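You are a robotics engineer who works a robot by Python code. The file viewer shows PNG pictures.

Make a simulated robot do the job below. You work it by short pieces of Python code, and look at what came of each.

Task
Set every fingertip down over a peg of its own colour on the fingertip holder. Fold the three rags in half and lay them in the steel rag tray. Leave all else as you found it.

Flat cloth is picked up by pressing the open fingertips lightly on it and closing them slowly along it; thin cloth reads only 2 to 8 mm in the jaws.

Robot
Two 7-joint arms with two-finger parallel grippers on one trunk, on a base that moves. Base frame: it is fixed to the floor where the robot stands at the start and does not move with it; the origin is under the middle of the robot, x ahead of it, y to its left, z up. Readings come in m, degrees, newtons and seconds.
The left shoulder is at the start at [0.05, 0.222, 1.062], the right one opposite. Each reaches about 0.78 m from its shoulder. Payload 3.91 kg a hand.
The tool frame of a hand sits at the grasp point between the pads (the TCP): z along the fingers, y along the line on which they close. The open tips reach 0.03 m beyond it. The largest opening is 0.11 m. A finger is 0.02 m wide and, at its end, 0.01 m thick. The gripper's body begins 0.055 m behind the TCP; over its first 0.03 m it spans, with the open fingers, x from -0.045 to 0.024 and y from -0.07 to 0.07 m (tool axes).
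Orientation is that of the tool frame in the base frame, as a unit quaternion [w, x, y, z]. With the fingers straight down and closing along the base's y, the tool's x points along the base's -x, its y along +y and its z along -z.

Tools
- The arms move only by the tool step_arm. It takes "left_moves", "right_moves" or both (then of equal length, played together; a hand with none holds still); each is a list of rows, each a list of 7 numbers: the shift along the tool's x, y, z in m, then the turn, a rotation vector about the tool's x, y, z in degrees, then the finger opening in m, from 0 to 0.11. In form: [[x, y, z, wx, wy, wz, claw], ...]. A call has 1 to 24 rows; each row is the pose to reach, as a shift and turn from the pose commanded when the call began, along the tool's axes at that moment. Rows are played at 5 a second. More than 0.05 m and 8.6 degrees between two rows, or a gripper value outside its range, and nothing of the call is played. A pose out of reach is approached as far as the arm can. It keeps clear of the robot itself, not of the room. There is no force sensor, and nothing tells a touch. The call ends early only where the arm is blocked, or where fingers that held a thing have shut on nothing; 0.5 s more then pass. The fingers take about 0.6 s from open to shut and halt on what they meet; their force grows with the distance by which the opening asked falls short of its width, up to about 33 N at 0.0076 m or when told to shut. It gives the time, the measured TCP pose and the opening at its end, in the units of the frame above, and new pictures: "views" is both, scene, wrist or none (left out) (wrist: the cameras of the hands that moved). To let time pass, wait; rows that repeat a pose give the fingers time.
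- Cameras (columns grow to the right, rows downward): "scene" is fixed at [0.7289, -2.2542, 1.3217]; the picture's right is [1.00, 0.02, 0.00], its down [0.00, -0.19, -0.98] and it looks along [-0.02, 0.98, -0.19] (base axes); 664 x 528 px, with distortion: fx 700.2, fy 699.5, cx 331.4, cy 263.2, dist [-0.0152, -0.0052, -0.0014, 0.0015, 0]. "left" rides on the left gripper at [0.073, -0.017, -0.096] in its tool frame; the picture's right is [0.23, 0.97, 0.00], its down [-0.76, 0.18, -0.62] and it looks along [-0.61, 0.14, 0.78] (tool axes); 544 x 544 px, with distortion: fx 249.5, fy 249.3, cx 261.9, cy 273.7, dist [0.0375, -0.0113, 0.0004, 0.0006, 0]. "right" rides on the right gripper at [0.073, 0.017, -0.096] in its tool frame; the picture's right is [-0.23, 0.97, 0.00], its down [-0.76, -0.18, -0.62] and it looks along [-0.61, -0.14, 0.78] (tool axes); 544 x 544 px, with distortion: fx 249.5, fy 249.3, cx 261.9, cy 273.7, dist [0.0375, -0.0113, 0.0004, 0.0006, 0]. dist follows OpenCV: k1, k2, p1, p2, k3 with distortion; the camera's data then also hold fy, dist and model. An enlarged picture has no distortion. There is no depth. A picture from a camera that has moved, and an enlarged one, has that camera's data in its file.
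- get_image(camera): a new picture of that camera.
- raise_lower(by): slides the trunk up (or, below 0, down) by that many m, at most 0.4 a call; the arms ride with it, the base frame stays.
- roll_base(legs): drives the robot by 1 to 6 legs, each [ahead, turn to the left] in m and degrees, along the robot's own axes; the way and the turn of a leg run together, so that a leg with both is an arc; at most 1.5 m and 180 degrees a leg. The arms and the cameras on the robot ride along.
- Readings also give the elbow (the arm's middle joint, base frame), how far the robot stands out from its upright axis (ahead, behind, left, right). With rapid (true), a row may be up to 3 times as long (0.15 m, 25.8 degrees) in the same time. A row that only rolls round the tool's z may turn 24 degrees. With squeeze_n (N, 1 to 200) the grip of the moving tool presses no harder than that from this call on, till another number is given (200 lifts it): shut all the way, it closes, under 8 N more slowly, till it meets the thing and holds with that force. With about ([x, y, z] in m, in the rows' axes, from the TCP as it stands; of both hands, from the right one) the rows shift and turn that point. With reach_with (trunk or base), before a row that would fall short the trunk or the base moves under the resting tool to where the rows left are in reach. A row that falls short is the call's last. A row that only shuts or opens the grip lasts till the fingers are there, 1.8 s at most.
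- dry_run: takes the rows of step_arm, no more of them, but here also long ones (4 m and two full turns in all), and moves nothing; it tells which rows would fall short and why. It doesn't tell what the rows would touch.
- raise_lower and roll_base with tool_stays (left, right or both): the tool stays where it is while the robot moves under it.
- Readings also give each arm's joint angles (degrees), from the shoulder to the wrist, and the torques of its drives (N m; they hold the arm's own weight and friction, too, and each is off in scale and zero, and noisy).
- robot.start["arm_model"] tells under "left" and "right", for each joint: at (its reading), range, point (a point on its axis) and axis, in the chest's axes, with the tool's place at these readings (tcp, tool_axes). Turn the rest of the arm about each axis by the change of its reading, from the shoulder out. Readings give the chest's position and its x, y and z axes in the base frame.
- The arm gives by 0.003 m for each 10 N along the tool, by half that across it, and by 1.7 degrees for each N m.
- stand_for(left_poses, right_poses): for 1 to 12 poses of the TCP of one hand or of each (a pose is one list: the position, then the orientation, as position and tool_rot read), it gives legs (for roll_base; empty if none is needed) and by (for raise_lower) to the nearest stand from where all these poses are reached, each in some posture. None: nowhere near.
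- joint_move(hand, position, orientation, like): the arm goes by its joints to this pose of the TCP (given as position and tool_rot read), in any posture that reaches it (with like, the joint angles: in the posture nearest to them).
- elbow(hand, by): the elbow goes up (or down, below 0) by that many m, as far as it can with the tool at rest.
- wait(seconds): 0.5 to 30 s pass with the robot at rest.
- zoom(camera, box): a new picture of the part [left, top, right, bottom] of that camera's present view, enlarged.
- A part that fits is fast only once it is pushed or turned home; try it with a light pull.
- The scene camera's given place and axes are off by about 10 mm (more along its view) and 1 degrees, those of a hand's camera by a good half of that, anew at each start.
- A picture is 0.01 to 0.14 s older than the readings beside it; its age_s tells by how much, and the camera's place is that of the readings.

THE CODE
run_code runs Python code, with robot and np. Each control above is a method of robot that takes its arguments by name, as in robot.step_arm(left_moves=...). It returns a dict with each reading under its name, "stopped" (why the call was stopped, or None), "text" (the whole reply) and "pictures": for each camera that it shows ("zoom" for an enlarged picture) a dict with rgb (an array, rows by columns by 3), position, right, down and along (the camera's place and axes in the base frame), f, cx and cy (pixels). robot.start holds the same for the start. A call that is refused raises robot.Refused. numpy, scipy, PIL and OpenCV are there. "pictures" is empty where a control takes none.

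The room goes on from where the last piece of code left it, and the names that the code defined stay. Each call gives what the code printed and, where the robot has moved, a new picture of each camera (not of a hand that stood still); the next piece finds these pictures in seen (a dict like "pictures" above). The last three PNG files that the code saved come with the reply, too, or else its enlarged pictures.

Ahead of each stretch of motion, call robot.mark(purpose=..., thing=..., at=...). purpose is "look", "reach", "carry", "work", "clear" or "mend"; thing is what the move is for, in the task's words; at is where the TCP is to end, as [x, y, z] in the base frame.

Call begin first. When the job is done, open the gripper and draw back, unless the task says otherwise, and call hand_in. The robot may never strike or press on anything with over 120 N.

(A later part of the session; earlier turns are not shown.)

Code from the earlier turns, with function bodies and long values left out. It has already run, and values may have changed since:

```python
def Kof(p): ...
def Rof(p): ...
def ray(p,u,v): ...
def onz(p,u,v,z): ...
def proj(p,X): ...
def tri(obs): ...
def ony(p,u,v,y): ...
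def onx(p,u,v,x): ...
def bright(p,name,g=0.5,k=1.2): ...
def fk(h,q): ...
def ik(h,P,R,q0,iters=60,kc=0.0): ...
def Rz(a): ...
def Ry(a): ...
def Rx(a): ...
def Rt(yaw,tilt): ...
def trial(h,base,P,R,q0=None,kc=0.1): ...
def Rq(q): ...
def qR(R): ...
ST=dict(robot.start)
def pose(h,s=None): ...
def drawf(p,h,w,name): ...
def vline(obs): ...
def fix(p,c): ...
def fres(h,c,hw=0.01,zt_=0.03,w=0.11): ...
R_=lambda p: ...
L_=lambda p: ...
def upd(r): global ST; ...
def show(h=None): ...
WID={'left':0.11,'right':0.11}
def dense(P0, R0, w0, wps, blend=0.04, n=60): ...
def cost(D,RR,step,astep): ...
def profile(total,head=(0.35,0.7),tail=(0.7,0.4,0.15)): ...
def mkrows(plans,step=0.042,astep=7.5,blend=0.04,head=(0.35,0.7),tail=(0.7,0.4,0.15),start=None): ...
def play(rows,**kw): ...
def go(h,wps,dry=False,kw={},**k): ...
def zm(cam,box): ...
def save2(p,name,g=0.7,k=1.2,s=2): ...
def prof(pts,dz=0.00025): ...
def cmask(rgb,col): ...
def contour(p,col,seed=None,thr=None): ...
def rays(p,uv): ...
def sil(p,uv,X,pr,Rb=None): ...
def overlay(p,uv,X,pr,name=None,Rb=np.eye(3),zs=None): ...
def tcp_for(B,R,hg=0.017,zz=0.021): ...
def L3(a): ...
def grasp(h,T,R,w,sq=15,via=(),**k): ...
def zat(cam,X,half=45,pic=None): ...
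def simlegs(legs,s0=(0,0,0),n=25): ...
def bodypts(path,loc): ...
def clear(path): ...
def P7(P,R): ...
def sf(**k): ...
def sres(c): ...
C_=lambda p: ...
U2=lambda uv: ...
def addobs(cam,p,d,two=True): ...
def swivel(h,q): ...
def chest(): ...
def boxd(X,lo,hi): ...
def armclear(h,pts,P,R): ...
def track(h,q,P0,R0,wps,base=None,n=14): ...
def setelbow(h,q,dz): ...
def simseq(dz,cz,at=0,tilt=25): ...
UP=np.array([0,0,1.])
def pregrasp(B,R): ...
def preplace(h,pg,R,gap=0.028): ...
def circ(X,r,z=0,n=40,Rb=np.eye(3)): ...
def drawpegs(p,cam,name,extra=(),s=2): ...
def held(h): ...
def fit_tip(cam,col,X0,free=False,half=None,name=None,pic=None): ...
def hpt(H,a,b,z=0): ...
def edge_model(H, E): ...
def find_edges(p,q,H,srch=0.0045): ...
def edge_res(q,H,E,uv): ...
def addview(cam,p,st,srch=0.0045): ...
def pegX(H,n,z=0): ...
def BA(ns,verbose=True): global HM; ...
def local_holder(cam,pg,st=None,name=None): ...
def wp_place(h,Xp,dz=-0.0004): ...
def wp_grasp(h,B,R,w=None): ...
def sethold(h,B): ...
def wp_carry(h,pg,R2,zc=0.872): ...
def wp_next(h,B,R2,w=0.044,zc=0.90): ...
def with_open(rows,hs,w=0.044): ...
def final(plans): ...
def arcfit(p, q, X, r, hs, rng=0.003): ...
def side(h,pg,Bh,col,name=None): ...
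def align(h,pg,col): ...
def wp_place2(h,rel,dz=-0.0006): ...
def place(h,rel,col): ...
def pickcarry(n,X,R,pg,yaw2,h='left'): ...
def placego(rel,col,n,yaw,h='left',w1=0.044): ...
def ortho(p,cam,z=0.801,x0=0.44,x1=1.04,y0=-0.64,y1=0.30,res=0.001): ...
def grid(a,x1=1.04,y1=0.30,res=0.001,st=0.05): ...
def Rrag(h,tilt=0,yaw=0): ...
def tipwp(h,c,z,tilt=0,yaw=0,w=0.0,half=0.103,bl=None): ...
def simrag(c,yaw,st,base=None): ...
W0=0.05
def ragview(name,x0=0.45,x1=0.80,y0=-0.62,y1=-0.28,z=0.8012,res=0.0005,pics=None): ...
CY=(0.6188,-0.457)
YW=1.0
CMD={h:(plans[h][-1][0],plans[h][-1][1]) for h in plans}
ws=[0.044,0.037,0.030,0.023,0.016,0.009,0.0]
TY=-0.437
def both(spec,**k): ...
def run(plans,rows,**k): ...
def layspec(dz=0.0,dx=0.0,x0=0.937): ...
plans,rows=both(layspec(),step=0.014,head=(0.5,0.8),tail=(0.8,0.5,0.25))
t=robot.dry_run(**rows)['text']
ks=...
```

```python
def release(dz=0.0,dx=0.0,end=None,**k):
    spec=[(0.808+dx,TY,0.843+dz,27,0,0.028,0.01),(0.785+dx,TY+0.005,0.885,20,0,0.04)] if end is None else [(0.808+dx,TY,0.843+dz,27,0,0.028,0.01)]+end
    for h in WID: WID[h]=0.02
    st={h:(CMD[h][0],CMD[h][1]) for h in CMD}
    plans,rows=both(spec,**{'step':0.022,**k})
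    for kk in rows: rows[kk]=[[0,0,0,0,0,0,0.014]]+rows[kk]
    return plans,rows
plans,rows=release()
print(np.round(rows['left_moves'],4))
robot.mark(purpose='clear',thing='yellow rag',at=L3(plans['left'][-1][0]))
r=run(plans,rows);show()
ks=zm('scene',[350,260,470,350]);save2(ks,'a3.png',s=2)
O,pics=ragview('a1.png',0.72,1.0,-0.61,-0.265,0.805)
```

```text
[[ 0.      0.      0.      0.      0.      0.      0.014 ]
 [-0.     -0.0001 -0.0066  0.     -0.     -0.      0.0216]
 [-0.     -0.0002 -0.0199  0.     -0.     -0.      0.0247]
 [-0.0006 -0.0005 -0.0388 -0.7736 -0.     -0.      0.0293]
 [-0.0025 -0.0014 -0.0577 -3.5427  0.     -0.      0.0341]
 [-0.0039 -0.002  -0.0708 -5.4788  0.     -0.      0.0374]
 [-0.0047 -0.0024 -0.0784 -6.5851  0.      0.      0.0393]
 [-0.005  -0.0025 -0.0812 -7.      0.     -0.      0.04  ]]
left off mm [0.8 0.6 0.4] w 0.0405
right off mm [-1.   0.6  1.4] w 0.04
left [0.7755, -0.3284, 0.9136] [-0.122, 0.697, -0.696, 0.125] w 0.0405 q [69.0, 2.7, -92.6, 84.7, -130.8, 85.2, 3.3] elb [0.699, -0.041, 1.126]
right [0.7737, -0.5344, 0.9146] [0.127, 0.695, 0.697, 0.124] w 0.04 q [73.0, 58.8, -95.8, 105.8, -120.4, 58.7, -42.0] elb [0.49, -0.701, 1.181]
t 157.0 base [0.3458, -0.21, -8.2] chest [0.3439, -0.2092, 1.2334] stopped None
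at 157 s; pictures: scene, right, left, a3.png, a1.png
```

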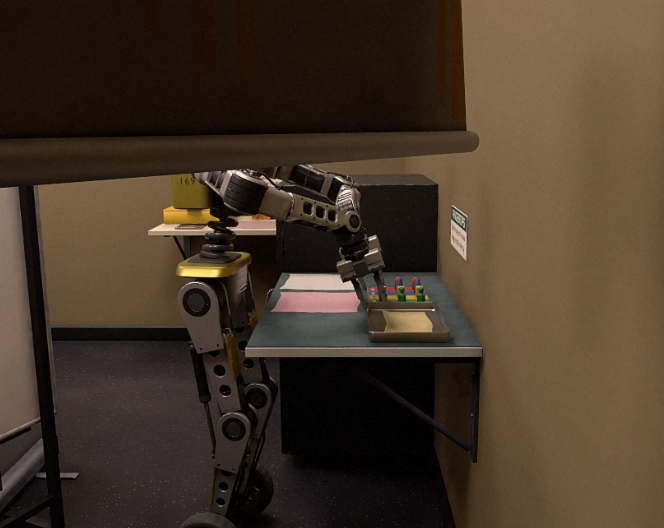

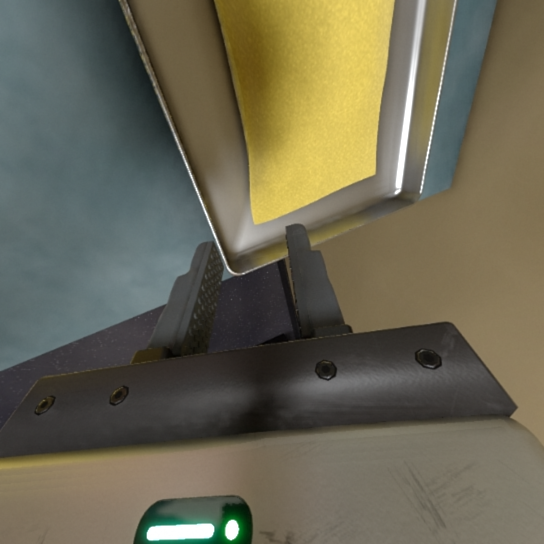

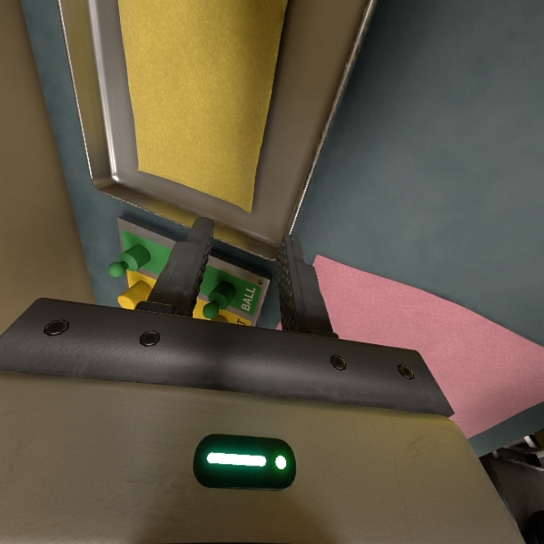

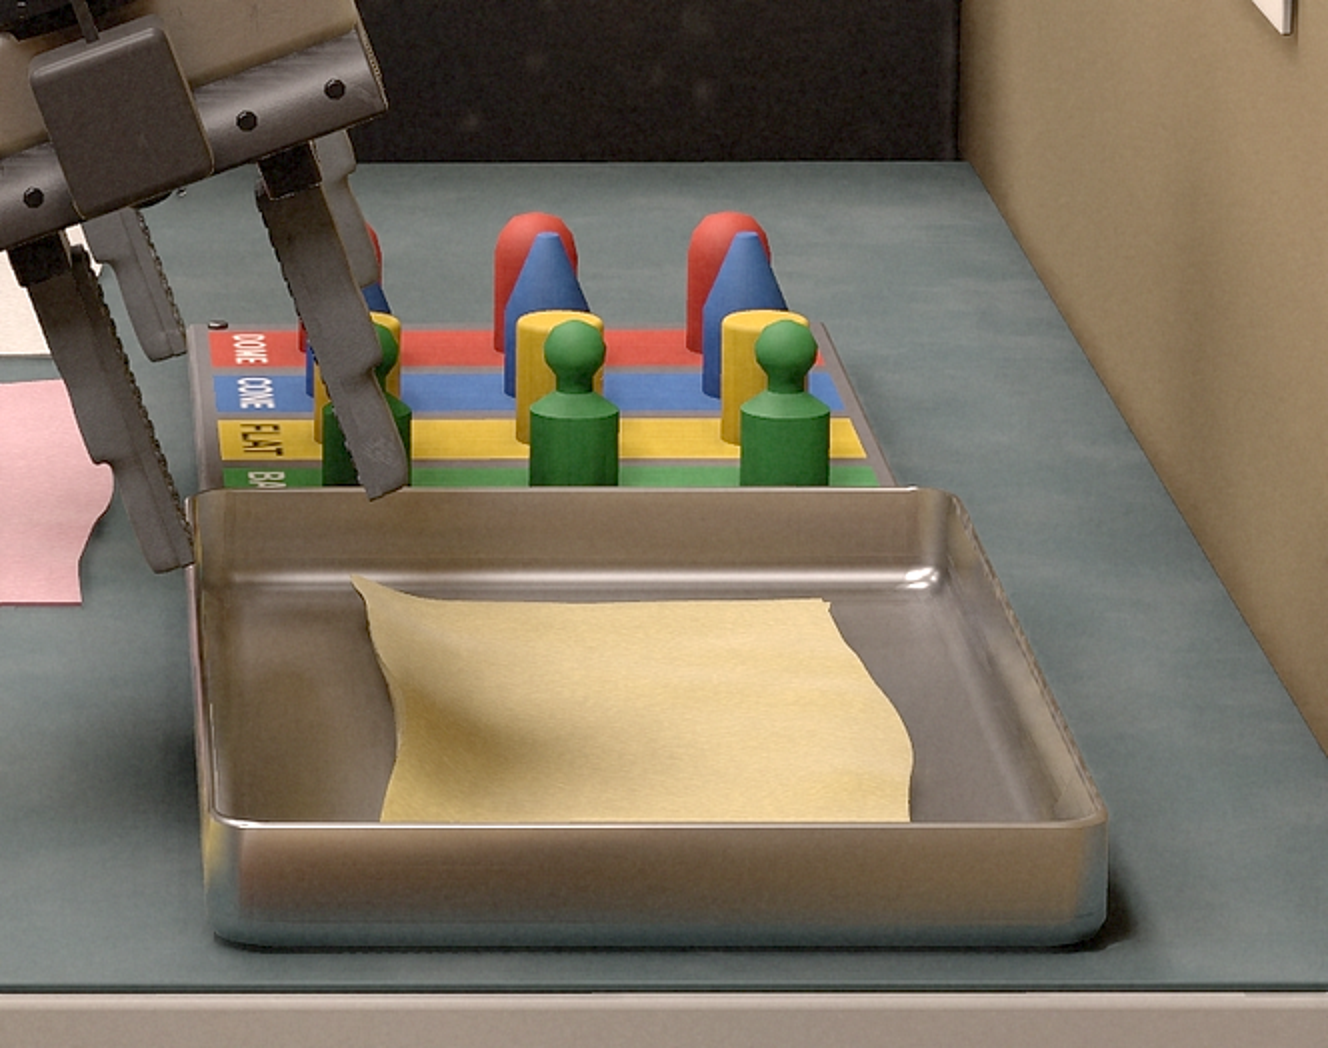

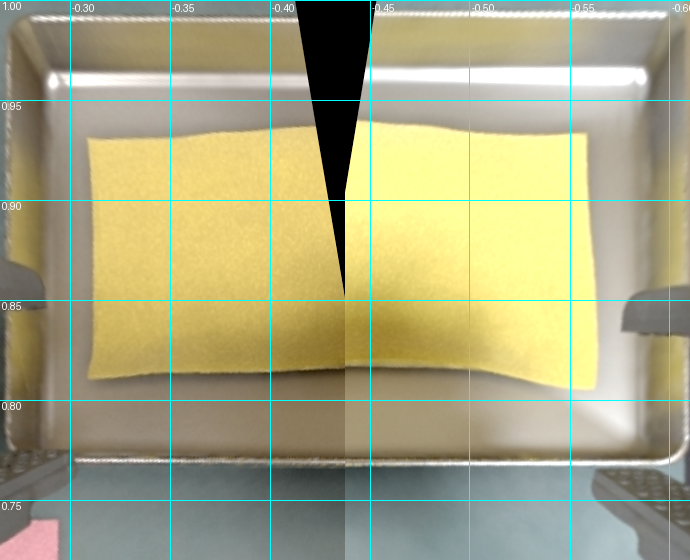

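```python
CP=(0.619,-0.167);YW=-1.5
for h in CMD: CMD[h]=pose(h)
plans,rows=both([(0.63,-0.185,0.875,0,YW,W0,0.04),(CP[0],CP[1],0.835,0,YW,W0)],step=0.04)
print(len(rows['left_moves']));t=robot.dry_run(**rows)['text'];print(t)
for h in plans: print(track(h,np.array(ST[h+'_joint angles']),*pose(h),plans[h])[::2])
if 'every row is in reach' in t:
    robot.mark(purpose='reach',thing='pink rag',at=L3(plans['left'][-1][0]))
    r=run(plans,rows);show()
    O,pics=ragview('a1.png',0.45,0.80,-0.337,0.003)
```

```text
11
every row is in reach
(array([  56.8821,   55.7242,  -98.8322,  132.2006, -128.9997,   77.3489,   -0.8193]), array([0.0508, 0.2138]), np.float64(10.783551114748263))
(array([  62.6727,   20.0152, -100.6253,  114.0178, -121.8112,   83.386 ,    1.6334]), array([0.499, 0.216]), np.float64(24.139555127286258))
left off mm [-1.4 -0.3 -0.9] w 0.0495
right off mm [0.5 0.7 0.3] w 0.0484
left [0.6203, -0.0643, 0.8641] [0.002, -0.699, 0.715, -0.001] w 0.0495 q [56.3, 55.4, -98.5, 132.3, -129.6, 77.8, -0.5] elb [0.608, 0.214, 1.128]
right [0.6168, -0.2693, 0.8653] [-0.002, 0.716, 0.698, -0.002] w 0.0484 q [62.6, 20.1, -100.3, 113.9, -121.4, 83.5, 1.4] elb [0.601, -0.554, 1.098]
t 159.7 base [0.3458, -0.21, -8.2] chest [0.3438, -0.2092, 1.2331] stopped None
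at 160 s; pictures: scene, right, left, a1.png
```

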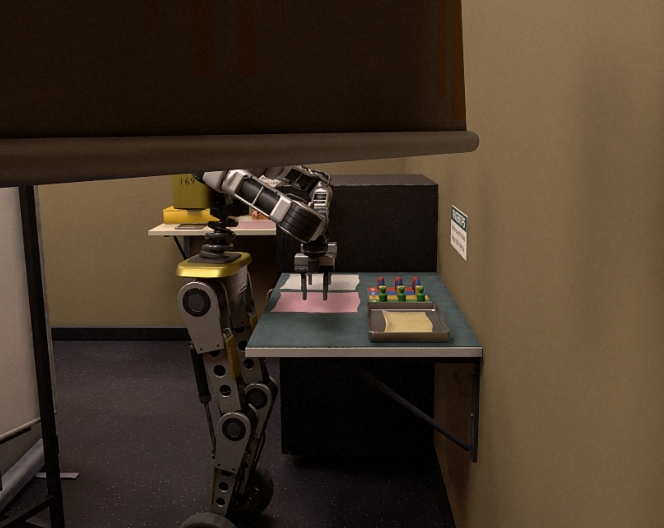

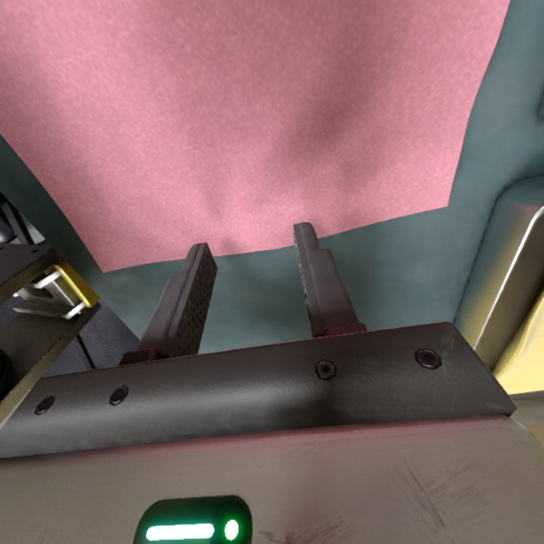

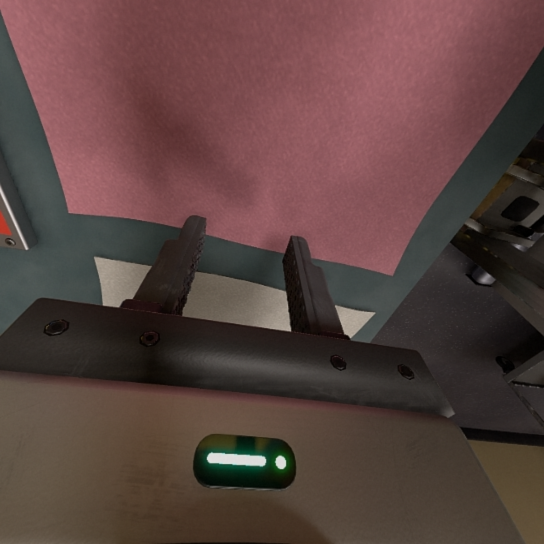

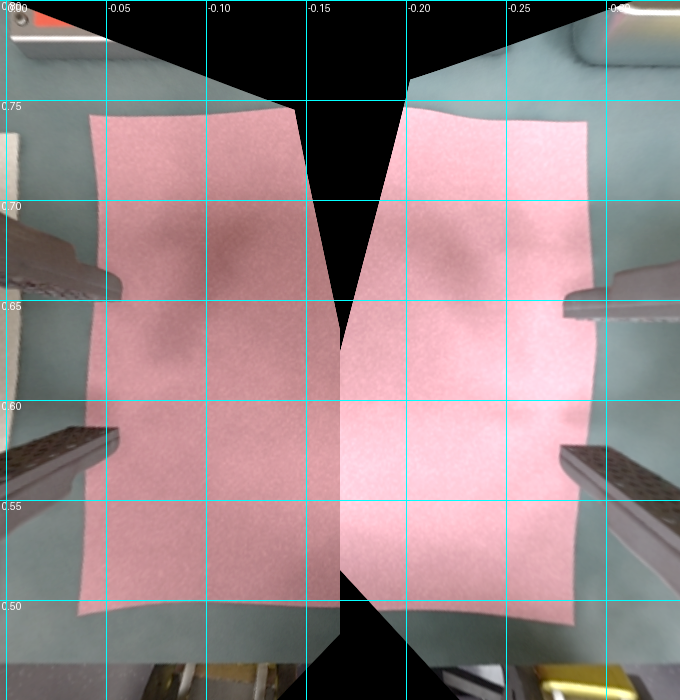

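```python
def pinch(c,yaw,thing,zs=dict(left=0.7995,right=0.8006),Rf=None):
    plans={h:[tipwp(h,c,0.815,0,yaw,W0,bl=0.005),tipwp(h,c,zs[h],0,yaw,W0)] for h in('left','right')}
    rows=mkrows(plans,step=0.014,head=(0.6,),tail=(0.6,0.35,0.15))
    robot.mark(purpose='reach',thing=thing,at=L3(plans['left'][-1][0]))
    r=run(plans,rows)
    dz=[ST[h+'_position'][2]-plans[h][-1][0][2] for h in plans]
    if min(dz)<0.0009 or r['stopped']: print('NO TOUCH',dz);return False
    robot.mark(purpose='work',thing=thing,at=L3(plans['left'][-1][0]))
    play({h+'_moves':[[0,0,0,0,0,0,w] for w in ws] for h in plans});show();return True
CP=(0.6175,-0.168);YW=-1.4
ok=pinch(CP,YW,'pink rag')
O,pics=ragview('a1.png',0.45,0.80,-0.337,0.003)
```

```text
left off mm [ 0.4 -0.1  2.2] w 0.0493
right off mm [ 0.4 -0.1  2.8] w 0.0484
left [0.6207, -0.0656, 0.8316] [-0.001, -0.697, 0.717, -0.001] w 0.0025 q [52.8, 53.5, -99.9, 127.0, -133.1, 73.8, -1.7] elb [0.606, 0.208, 1.114]
right [0.6153, -0.2707, 0.8334] [0.001, 0.716, 0.698, 0.002] w 0.0025 q [59.6, 19.9, -102.9, 110.2, -125.5, 80.0, 0.4] elb [0.593, -0.552, 1.084]
t 164.0 base [0.3458, -0.21, -8.2] chest [0.3432, -0.2092, 1.2331] stopped None
at 164 s; pictures: scene, right, left, a1.png
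```

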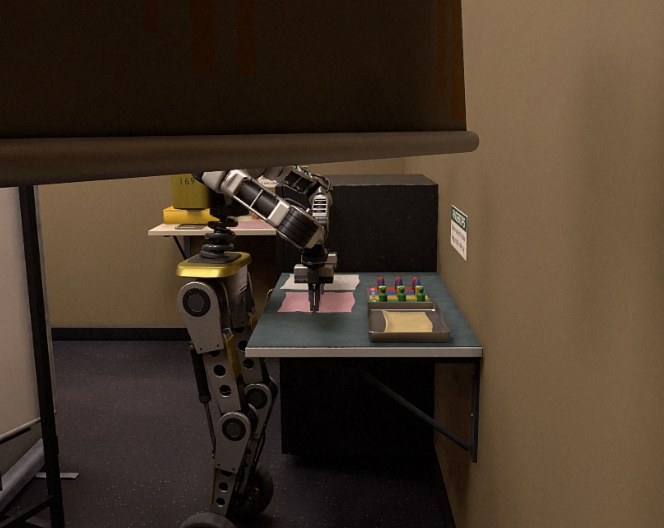

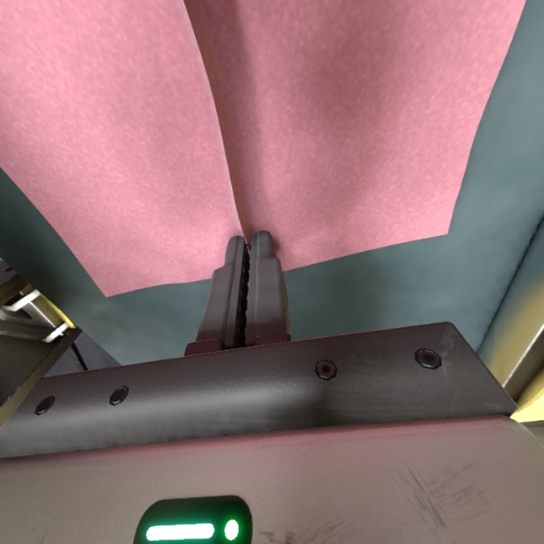

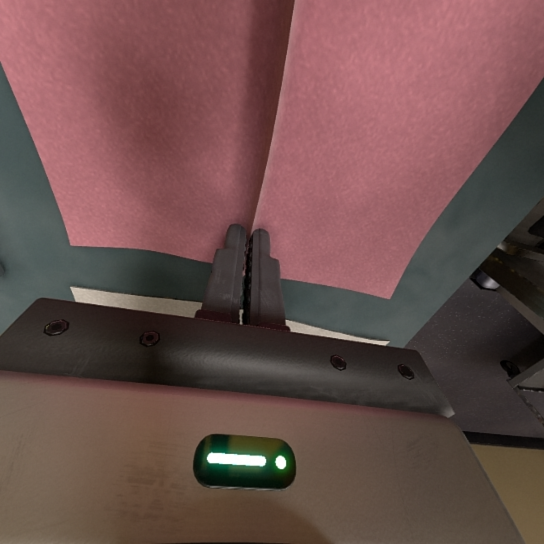

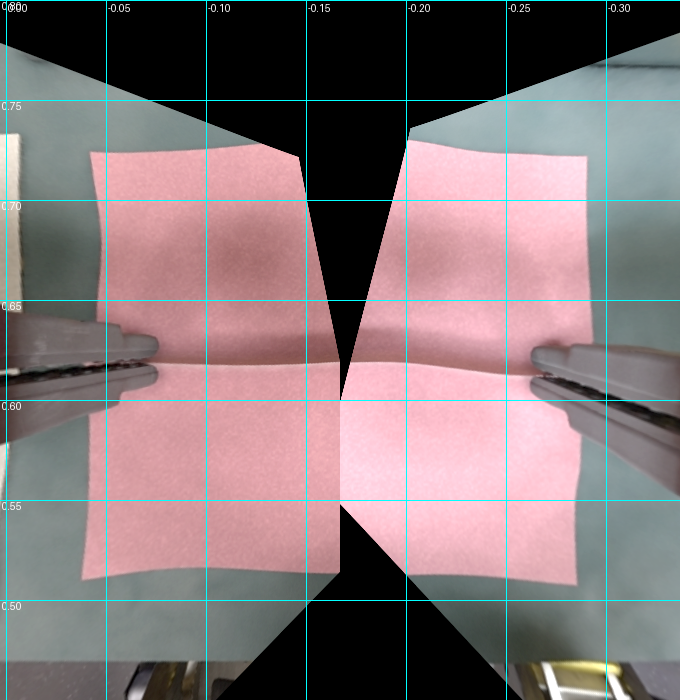

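```python
plans,rows=both([(CP[0]+0.004,CP[1]-0.01,0.925,0,YW,0.0,0.04),(0.69,-0.37,0.965,5,0,0.0,0.06),(0.80,TY,0.966,12,0,0.0,0.05),(0.926,TY,0.942,20,0,0.0)],step=0.032,head=(0.3,0.6,0.85),tail=(0.85,0.65,0.45,0.25,0.1))
print(len(rows['left_moves']));t=robot.dry_run(**rows)['text'];print(t)
tk=[track(h,np.array(ST[h+'_joint angles']),*pose(h),plans[h])[2:] for h in plans];print(tk)
if 'every row is in reach' in t and min(k[2] for k in tk)>3:
    robot.mark(purpose='work',thing='pink rag',at=L3(plans['left'][-1][0]))
    r=run(plans,rows);show()
    ks=zm('scene',[350,240,480,350]);save2(ks,'a3.png',s=2)
```

```text
22
every row is in reach
[(array([0.0523, 0.0734]), np.float64(9.368645075446642e-05), np.float64(4.651840472193328)), (array([0.4998, 0.0734]), np.float64(9.918946707985902e-05), np.float64(17.160379829037197))]
left off mm [ 0.9 -0.2 -0.4] w 0.0024
right off mm [-0.8 -0.4  0.1] w 0.0025
left [0.9166, -0.3342, 0.9698] [0.12, -0.696, 0.697, -0.122] w 0.0024 q [79.4, -6.5, -89.0, 47.5, -117.1, 75.7, -24.6] elb [0.703, -0.089, 1.18]
right [0.9149, -0.5404, 0.9703] [0.122, 0.697, 0.696, 0.123] w 0.0025 q [77.0, 37.7, -83.9, 68.9, -107.3, 66.1, -64.6] elb [0.579, -0.635, 1.179]
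t 168.9 base [0.3458, -0.21, -8.2] chest [0.3438, -0.2092, 1.2332] stopped None
at 169 s; pictures: scene, right, left, a3.png
```

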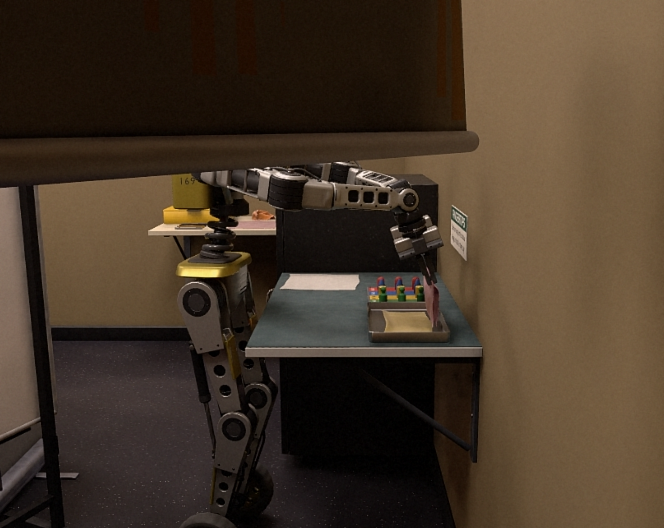

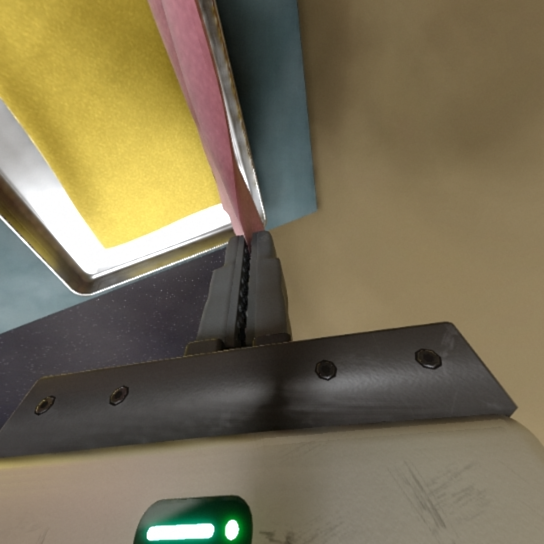

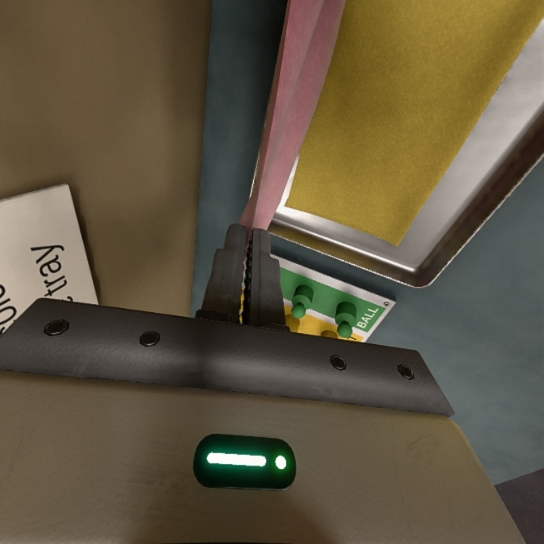

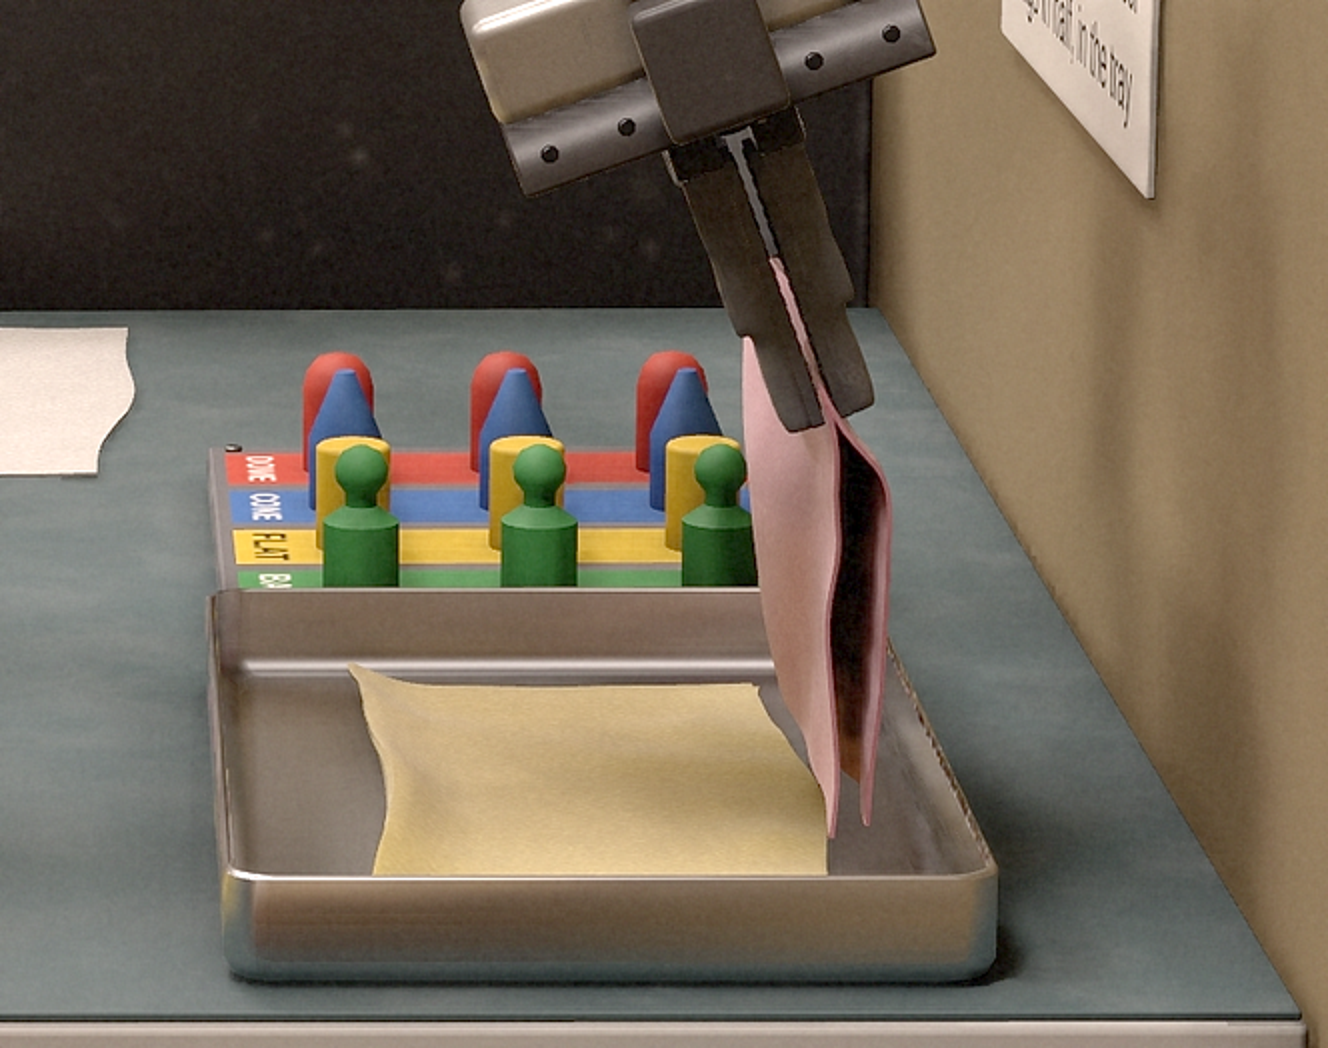

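```python
sp=layspec(0.003,0.0,0.935);sp[-2]=(0.843,TY,0.835,26,0,0.0,0.012);sp[-1]=(0.823,TY,0.8205,27,0,0.0)
plans,rows=both(sp,step=0.014,head=(0.5,0.8),tail=(0.8,0.5,0.25))
robot.mark(purpose='carry',thing='pink rag',at=L3(plans['left'][-1][0]))
r=run(plans,rows);show()
ks=zm('scene',[350,260,470,350]);save2(ks,'a3.png',s=2)
O,pics=ragview('a1.png',0.72,1.0,-0.61,-0.265,0.808)
```

```text
left off mm [-0.4 -0.8 -0.1] w 0.0024
right off mm [-0.7 -0.6 -0.2] w 0.0025
left [0.809, -0.3348, 0.8471] [0.162, -0.686, 0.69, -0.164] w 0.0024 q [66.8, -2.0, -102.6, 70.9, -137.0, 72.3, 5.0] elb [0.688, -0.064, 1.111]
right [0.8087, -0.5406, 0.847] [0.165, 0.688, 0.686, 0.167] w 0.0025 q [60.2, 52.6, -90.7, 92.9, -132.2, 46.7, -41.2] elb [0.5, -0.682, 1.135]
t 172.4 base [0.3458, -0.21, -8.2] chest [0.3439, -0.2092, 1.2324] stopped None
at 172 s; pictures: scene, right, left, a3.png, a1.png
```

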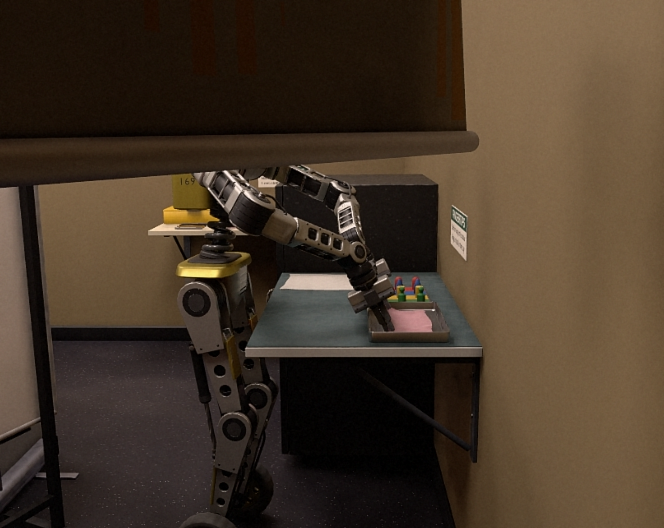

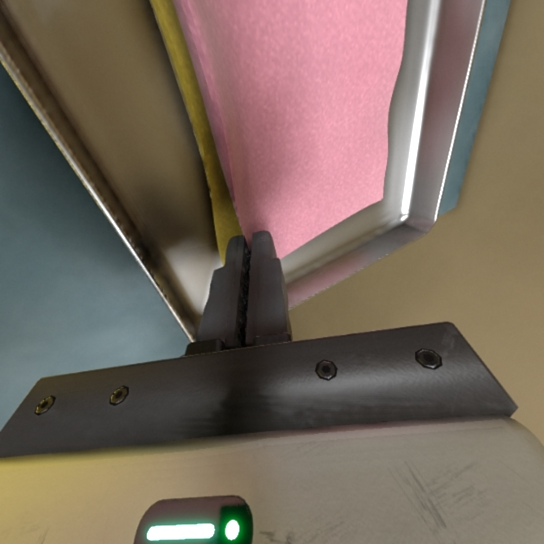

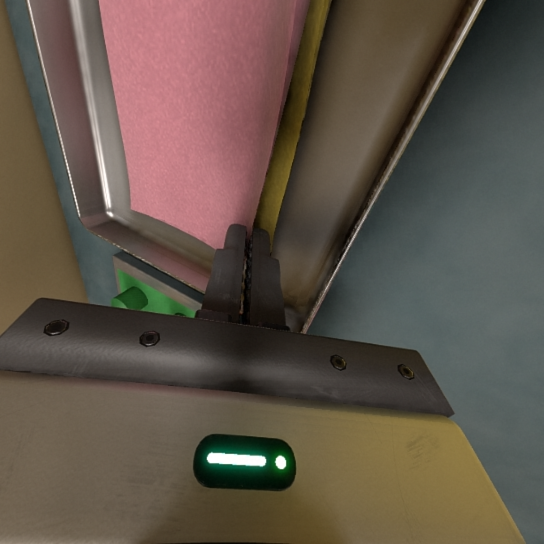

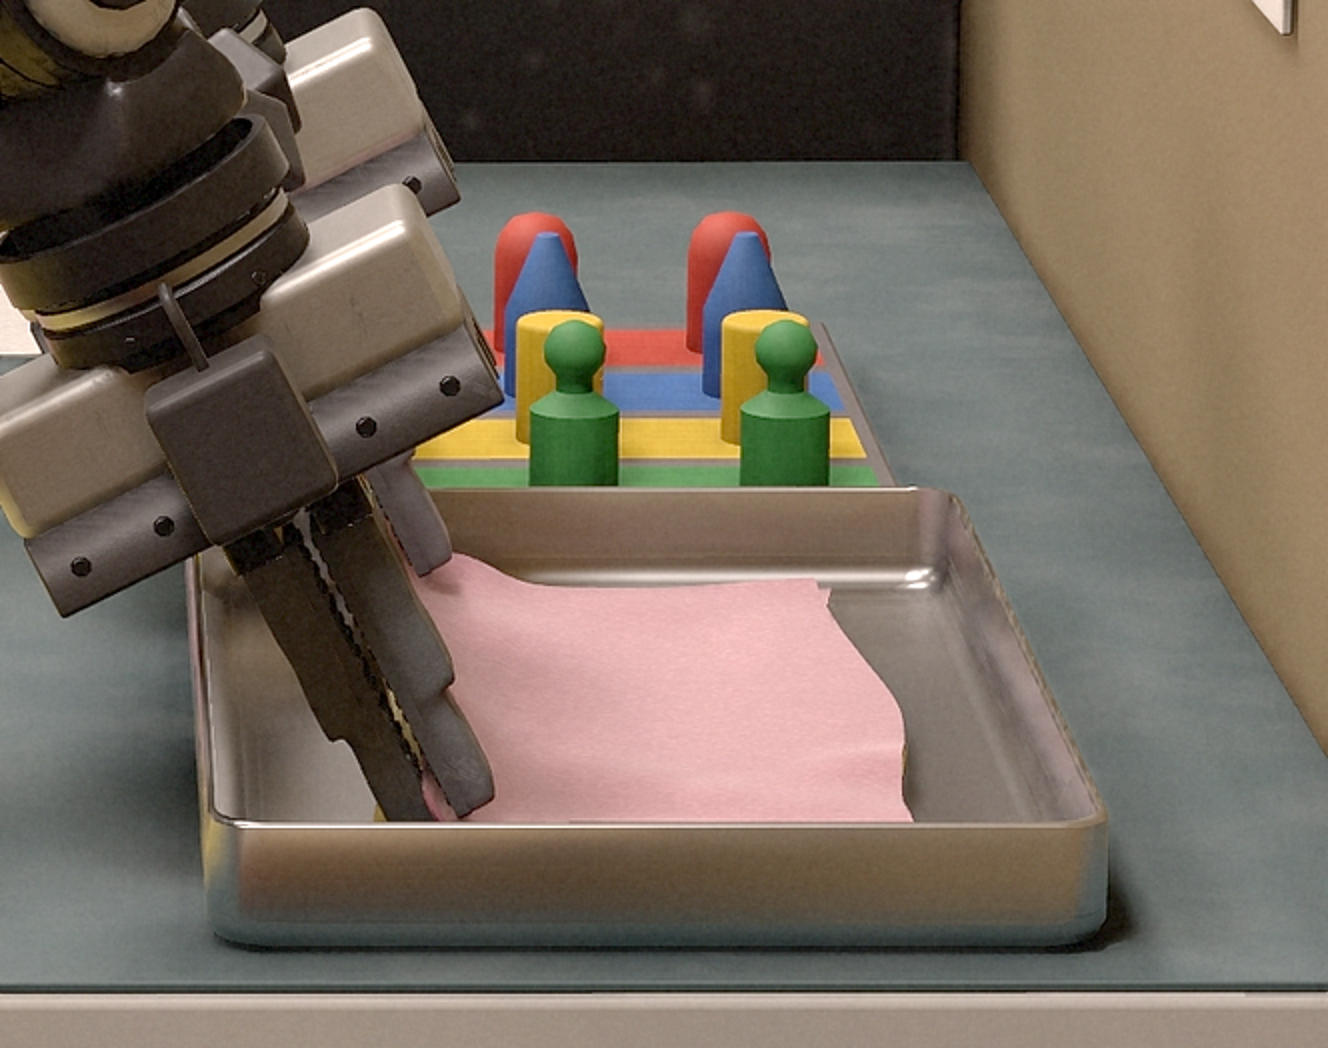

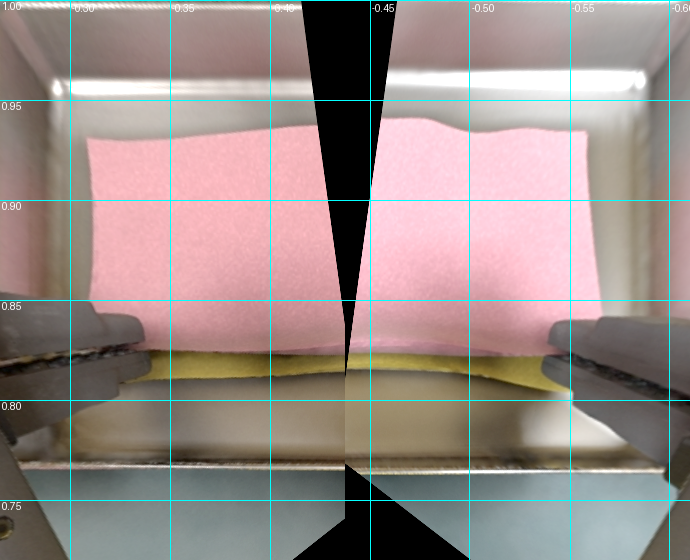

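```python
zl4=zm('scene',[165,235,295,425]);save2(zl4,'a1.png',0.55,s=2)
e1=zm('right',[330,60,450,230]);save2(e1,'a2.png',s=2)
CW=(0.618,0.124)
def evalstand(base,yaw):
    out=[]
    for h in('left','right'):
        q=np.array(ST[h+'_joint angles']);B0=Rz(-8.04);B1=Rz(base[2]);w=tipwp(h,(0.74,-0.38),0.90,10,0)
        q,*_=track(h,q,*pose(h),[w],None,5)
        P=B1@B0.T@(w[0]-[0.3438,-0.2092,0])+[base[0],base[1],0];R=B1@B0.T@w[1]
        q,pts,cl,e,jm=track(h,q,P,R,[tipwp(h,CW,0.86,0,yaw),tipwp(h,CW,0.80,0,yaw)],base,6)
        q2,pts2,cl2,e2,jm2=track(h,q,*tipwp(h,CW,0.80,0,yaw)[:2],[tipwp(h,CW,0.97,0,yaw)],base,6)
        out.append('%s cl %.3f e %.3f jm %d %d q %s'%(h[0],min(cl[0],cl2[0]),max(e,e2),jm,jm2,np.round(q).astype(int)))
    return ' | '.join(out)
for hd in(22,28,35,42):
    for yaw in(-3.5,86.5):
        print(hd,yaw,evalstand((0.28,-0.185,hd,1.232),yaw))
```

```text
22 -3.5 l cl -0.006 e 0.000 jm 28 29 q [  68   43  -97   80 -103   66  -74] | r cl 0.207 e 0.000 jm 23 15 q [  59    0  -91   74 -120   81   12]
22 86.5 l cl 0.007 e 0.000 jm 24 15 q [  54   52  -91  113 -123   73   40] | r cl 0.134 e 0.114 jm 1 1 q [  64  -22  -91    3 -100   67 -129]
28 -3.5 l cl 0.004 e 0.000 jm 28 29 q [  69   33  -97   73 -103   67  -78] | r cl 0.207 e 0.000 jm 27 15 q [  58    8  -91   81 -120   81   17]
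28 86.5 l cl 0.026 e 0.000 jm 27 20 q [  56   45  -91  108 -122   75   37] | r cl 0.134 e 0.030 jm 1 1 q [  66  -20  -93   16 -102   70 -109]
35 -3.5 l cl 0.020 e 0.000 jm 28 28 q [  69   22  -96   63 -102   69  -84] | r cl 0.207 e 0.000 jm 28 15 q [  58   17  -90   88 -121   81   23]
35 86.5 l cl 0.046 e 0.000 jm 27 19 q [  58   36  -91  102 -121   77   32] | r cl 0.134 e 0.000 jm 17 17 q [  67   -6  -93   34 -103   71  -99]
42 -3.5 l cl 0.038 e 0.000 jm 28 28 q [  69    9  -96   51 -101   70  -91] | r cl 0.207 e 0.000 jm 29 16 q [  57   25  -89   95 -121   80   28]
42 86.5 l cl 0.070 e 0.000 jm 28 18 q [  59   27  -92   96 -120   78   27] | r cl 0.134 e 0.000 jm 31 26 q [  67    9  -93   51 -104   71  -90]
at 172 s; pictures: a1.png, a2.png
```

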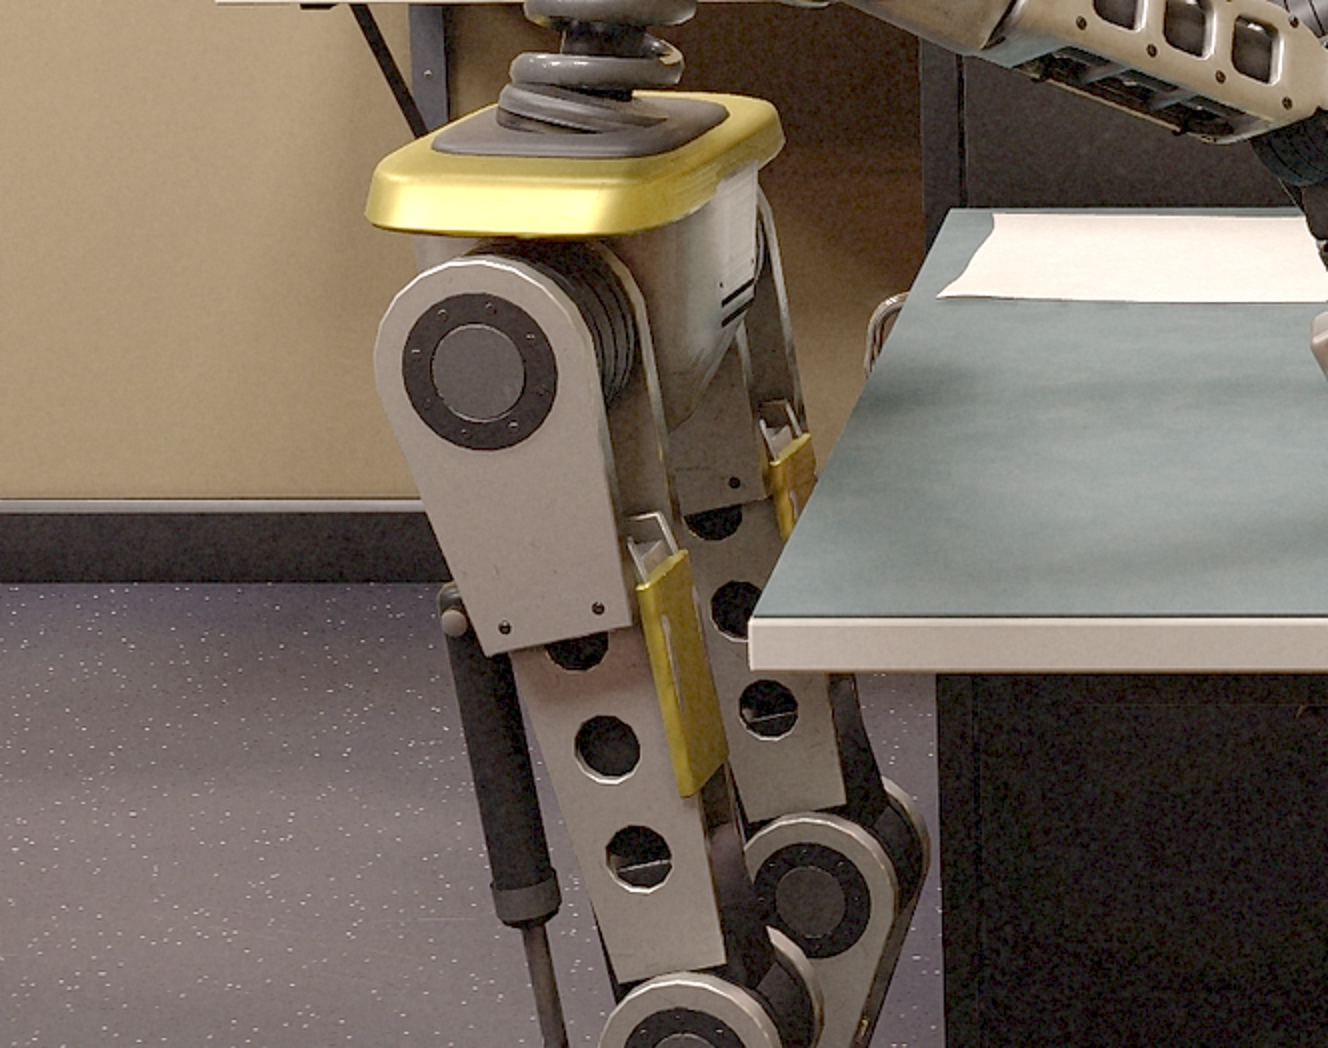

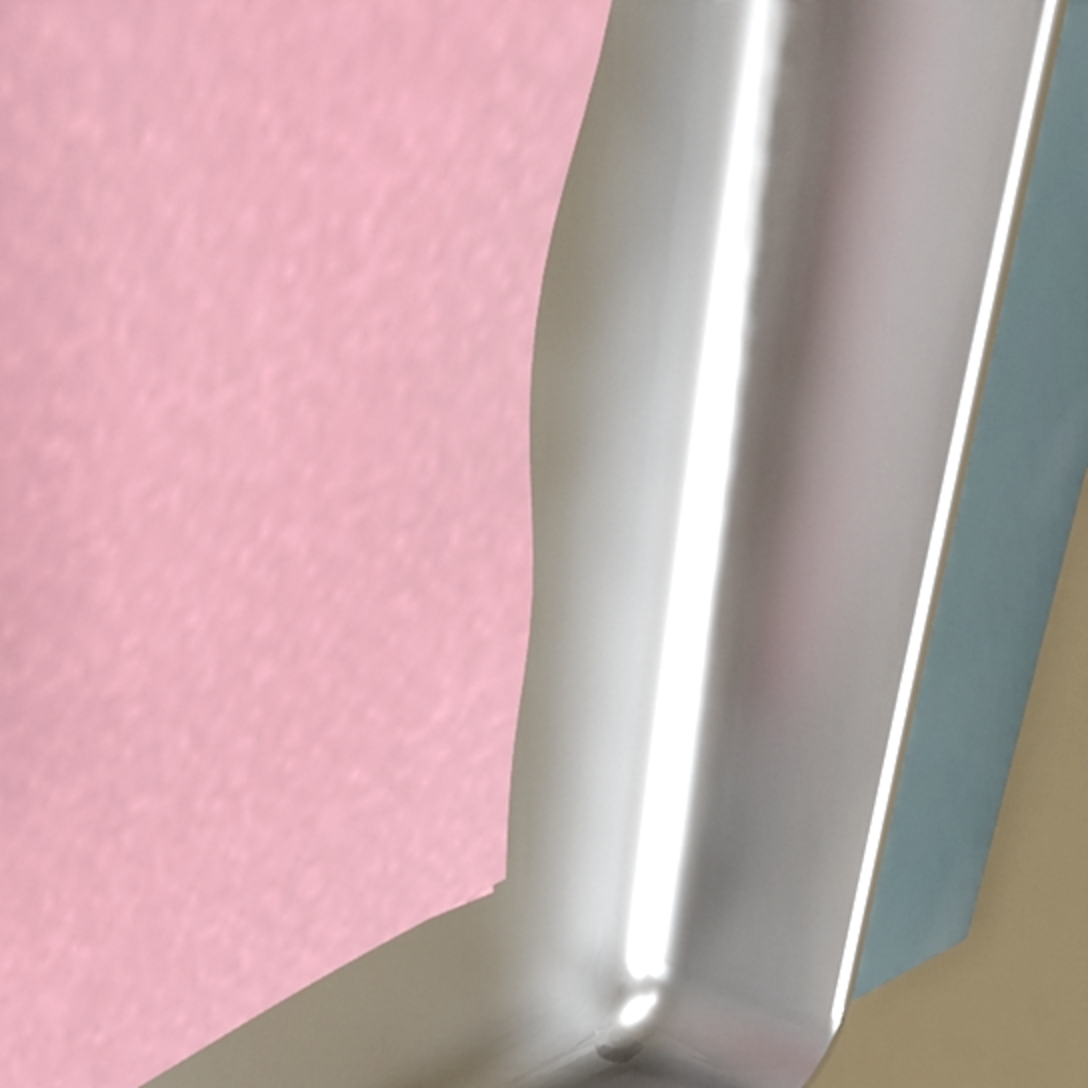

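```python
q=C_(zl4)
for nm,uv,yl in[('plate front',(612,450),-0.185),('plate front low',(630,625),-0.185),('guard',(690,552),-0.11),('guard out',(645,590),-0.17),('L plate',(795,380),0.185),('box',(752,290),0.05),('cap',(783,130),0.13)]:
    y=-0.2092+yl*0.99
    X=ony(q,*U2(uv),y);print(nm,X,(Rz(-8.04).T@(X-[0.3438,-0.2092,0]))[:2])
for leg in([-0.03,50],[-0.035,48]):
    path=simlegs([leg],ST['robot x, y, heading']);print(path[-1],'foot',np.linalg.norm(path[:,:2]-[0.04,-0.385],axis=1).min(),'table',0.464-bodypts(path,[(0.0,-0.19),(0.02,-0.17),(0.03,-0.1),(0.035,0)])[:,0].max())
    b=path[-1]
    for yaw in(-3.5,86.5): print(evalstand((b[0],b[1],b[2],1.232),yaw))
```

```text
plate front [ 0.3616 -0.3923  0.8166] [ 0.0432 -0.1789]
plate front low [ 0.3667 -0.3923  0.7247] [ 0.0483 -0.1781]
guard [ 0.3856 -0.3181  0.7408] [ 0.0566 -0.102 ]
guard out [ 0.3723 -0.3775  0.7386] [ 0.0518 -0.1627]
L plate [ 0.4007 -0.026   0.7599] [0.0307 0.1893]
box [ 0.3982 -0.1597  0.8458] [0.047  0.0566]
cap [ 0.4071 -0.0805  0.9224] [0.0446 0.1363]
[ 0.318  -0.2184 41.8   ] foot 0.3240829382028512 table 0.017798292402094962
l cl 0.044 e 0.000 jm 28 28 q [  69   19  -97   59 -101   69  -91] | r cl 0.207 e 0.000 jm 27 14 q [  57   17  -89   90 -122   82   31]
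l cl 0.073 e 0.000 jm 28 20 q [  59   36  -92  101 -119   76   24] | r cl 0.134 e 0.000 jm 23 23 q [  67    0  -93   44 -104   72  -88]
[ 0.3131 -0.2193 39.8   ] foot 0.319458532315037 table 0.02671860042691132
l cl 0.041 e 0.000 jm 28 28 q [  69   21  -96   61 -101   69  -90] | r cl 0.207 e 0.000 jm 27 14 q [  57   14  -89   88 -122   82   29]
l cl 0.070 e 0.000 jm 28 20 q [  58   38  -92  102 -119   75   25] | r cl 0.134 e 0.000 jm 18 18 q [  67   -5  -93   37 -104   71  -92]
at 172 s; pictures: none, as the robot has not moved
```

```python
LEGS=[[-0.056,-8.0],[0.0,53.0]]
path=simlegs(LEGS,ST['robot x, y, heading']);print(path[25],path[-1],'foot',np.linalg.norm(path[:,:2]-[0.04,-0.385],axis=1).min(),'table',0.464-bodypts(path,[(0.048,-0.185),(0.048,0.185),(0.057,-0.16),(0.057,0.16)])[:,0].max())
def release2(z0,end,**k):
    spec=[(0.8085,TY,z0+0.028,27,0,0.018,0.01)]+end
    for h in WID: WID[h]=0.014
    plans,rows=both(spec,**{'step':0.03,'head':(0.25,0.5,0.8),**k})
    for kk in rows: rows[kk]=[[0,0,0,0,0,0,0.0135]]+rows[kk]
    return plans,rows
plans,rows=release2(0.8205,[(0.785,TY+0.005,0.89,20,0,0.04,0.02),(0.725,-0.40,0.905,5,6,W0)])
def sweep(h,q,path):
    p,R,pts,_=fk(h,q);cl=[]
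    for x,y,hd in path:
        B=Rz(hd);C=np.array([x,y,1.232]);cl.append(armclear(h,pts@B.T+C,B@p+C,B@R))
    return np.min(cl,0),B@p+C,B@R
b=(*path[-1],1.232)
for h in plans:
    q,pts,cl,e,jm=track(h,np.array(ST[h+'_joint angles']),*CMD[h],plans[h]);c2,P,R=sweep(h,q,path);print(h,np.round(q),'sweep',c2,P)
    for nm,w in[('pre',[tipwp(h,CW,0.875,0,86.5),tipwp(h,CW,0.80,0,86.5)]),('lift',[tipwp(h,CW,0.93,0,86.5),tipwp(h,(0.69,-0.075),0.965,0,51)])]:
        q,pts,cl,e,jm=track(h,q,P,R,w,b);P,R=w[-1][:2];print('  ',nm,np.round(q),pts[3],cl,round(e,4),round(jm))
    print('   back',sweep(h,q,path[::-1])[:2])
print(len(rows['left_moves']),robot.dry_run(**rows)['text'])
```

```text
[  0.2911  -0.1982 -16.2   ] [ 0.2911 -0.1982 36.8   ] foot 0.3129843507616908 table 0.02363643827058276
left [  71.    9.  -90.   96. -114.   90.   12.] sweep [0.0714 0.2554] [ 0.6138 -0.0008  0.9345]
   pre [  57.   36.  -90.  102. -121.   77.   29.] [0.2703 0.264  1.0937] [0.0585 0.3299] 0.0001 25
   lift [  76.    8.  -84.   98. -104.   96.   12.] [0.4151 0.2013 1.1602] [0.0535 0.329 ] 0.0001 19
   back (array([0.071 , 0.2597]), array([ 0.7042, -0.3025,  0.995 ]))
right [  73.   55.  -89.  108. -107.   76.  -50.] sweep [0.3705 0.1934] [ 0.7739 -0.1305  0.9345]
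   pre [  67.   -5.  -93.   35. -103.   71.  -97.] [ 0.6528 -0.1456  1.1171] [0.134  0.2033] 0.0001 18
   lift [ 79.  56. -86. 109. -97.  88. -51.] [ 0.7494 -0.4275  1.1992] [0.134 0.204] 0.0001 18
   back (array([0.3739, 0.195 ]), array([ 0.7257, -0.5074,  0.995 ]))
10 every row is in reach
at 172 s; pictures: scene
```

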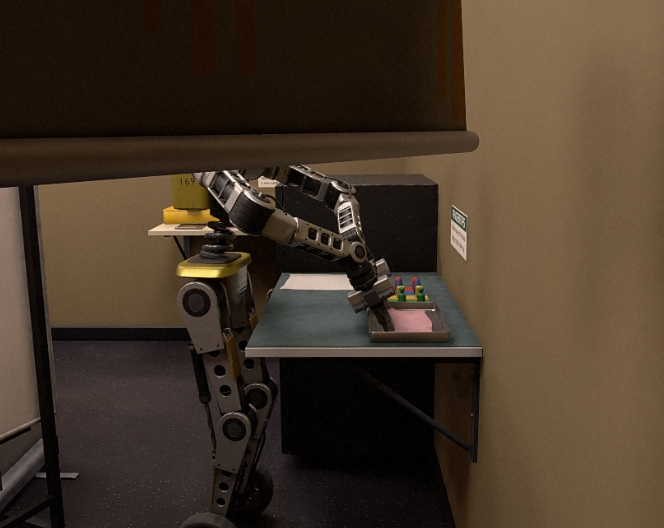

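```python
robot.mark(purpose='clear',thing='pink rag',at=L3(plans['left'][-1][0]))
r=run(plans,rows);show()
ks=zm('scene',[360,280,460,350]);save2(ks,'a3.png',s=2)
O,pics=ragview('a1.png',0.72,1.0,-0.61,-0.265,0.808)
```

```text
left off mm [1.  0.2 0.5] w 0.051
right off mm [-0.8 -0.7 -0.3] w 0.0496
left [0.7126, -0.2976, 0.9354] [-0.029, 0.741, -0.67, 0.028] w 0.051 q [70.8, 8.7, -89.8, 96.1, -113.6, 89.9, 11.1] elb [0.706, -0.01, 1.135]
right [0.7324, -0.5034, 0.9346] [0.031, 0.669, 0.742, 0.036] w 0.0496 q [71.5, 56.0, -88.0, 108.3, -107.5, 76.5, -49.9] elb [0.502, -0.694, 1.175]
t 175.2 base [0.3458, -0.21, -8.2] chest [0.3438, -0.2092, 1.2324] stopped None
at 175 s; pictures: scene, right, left, a3.png, a1.png
```

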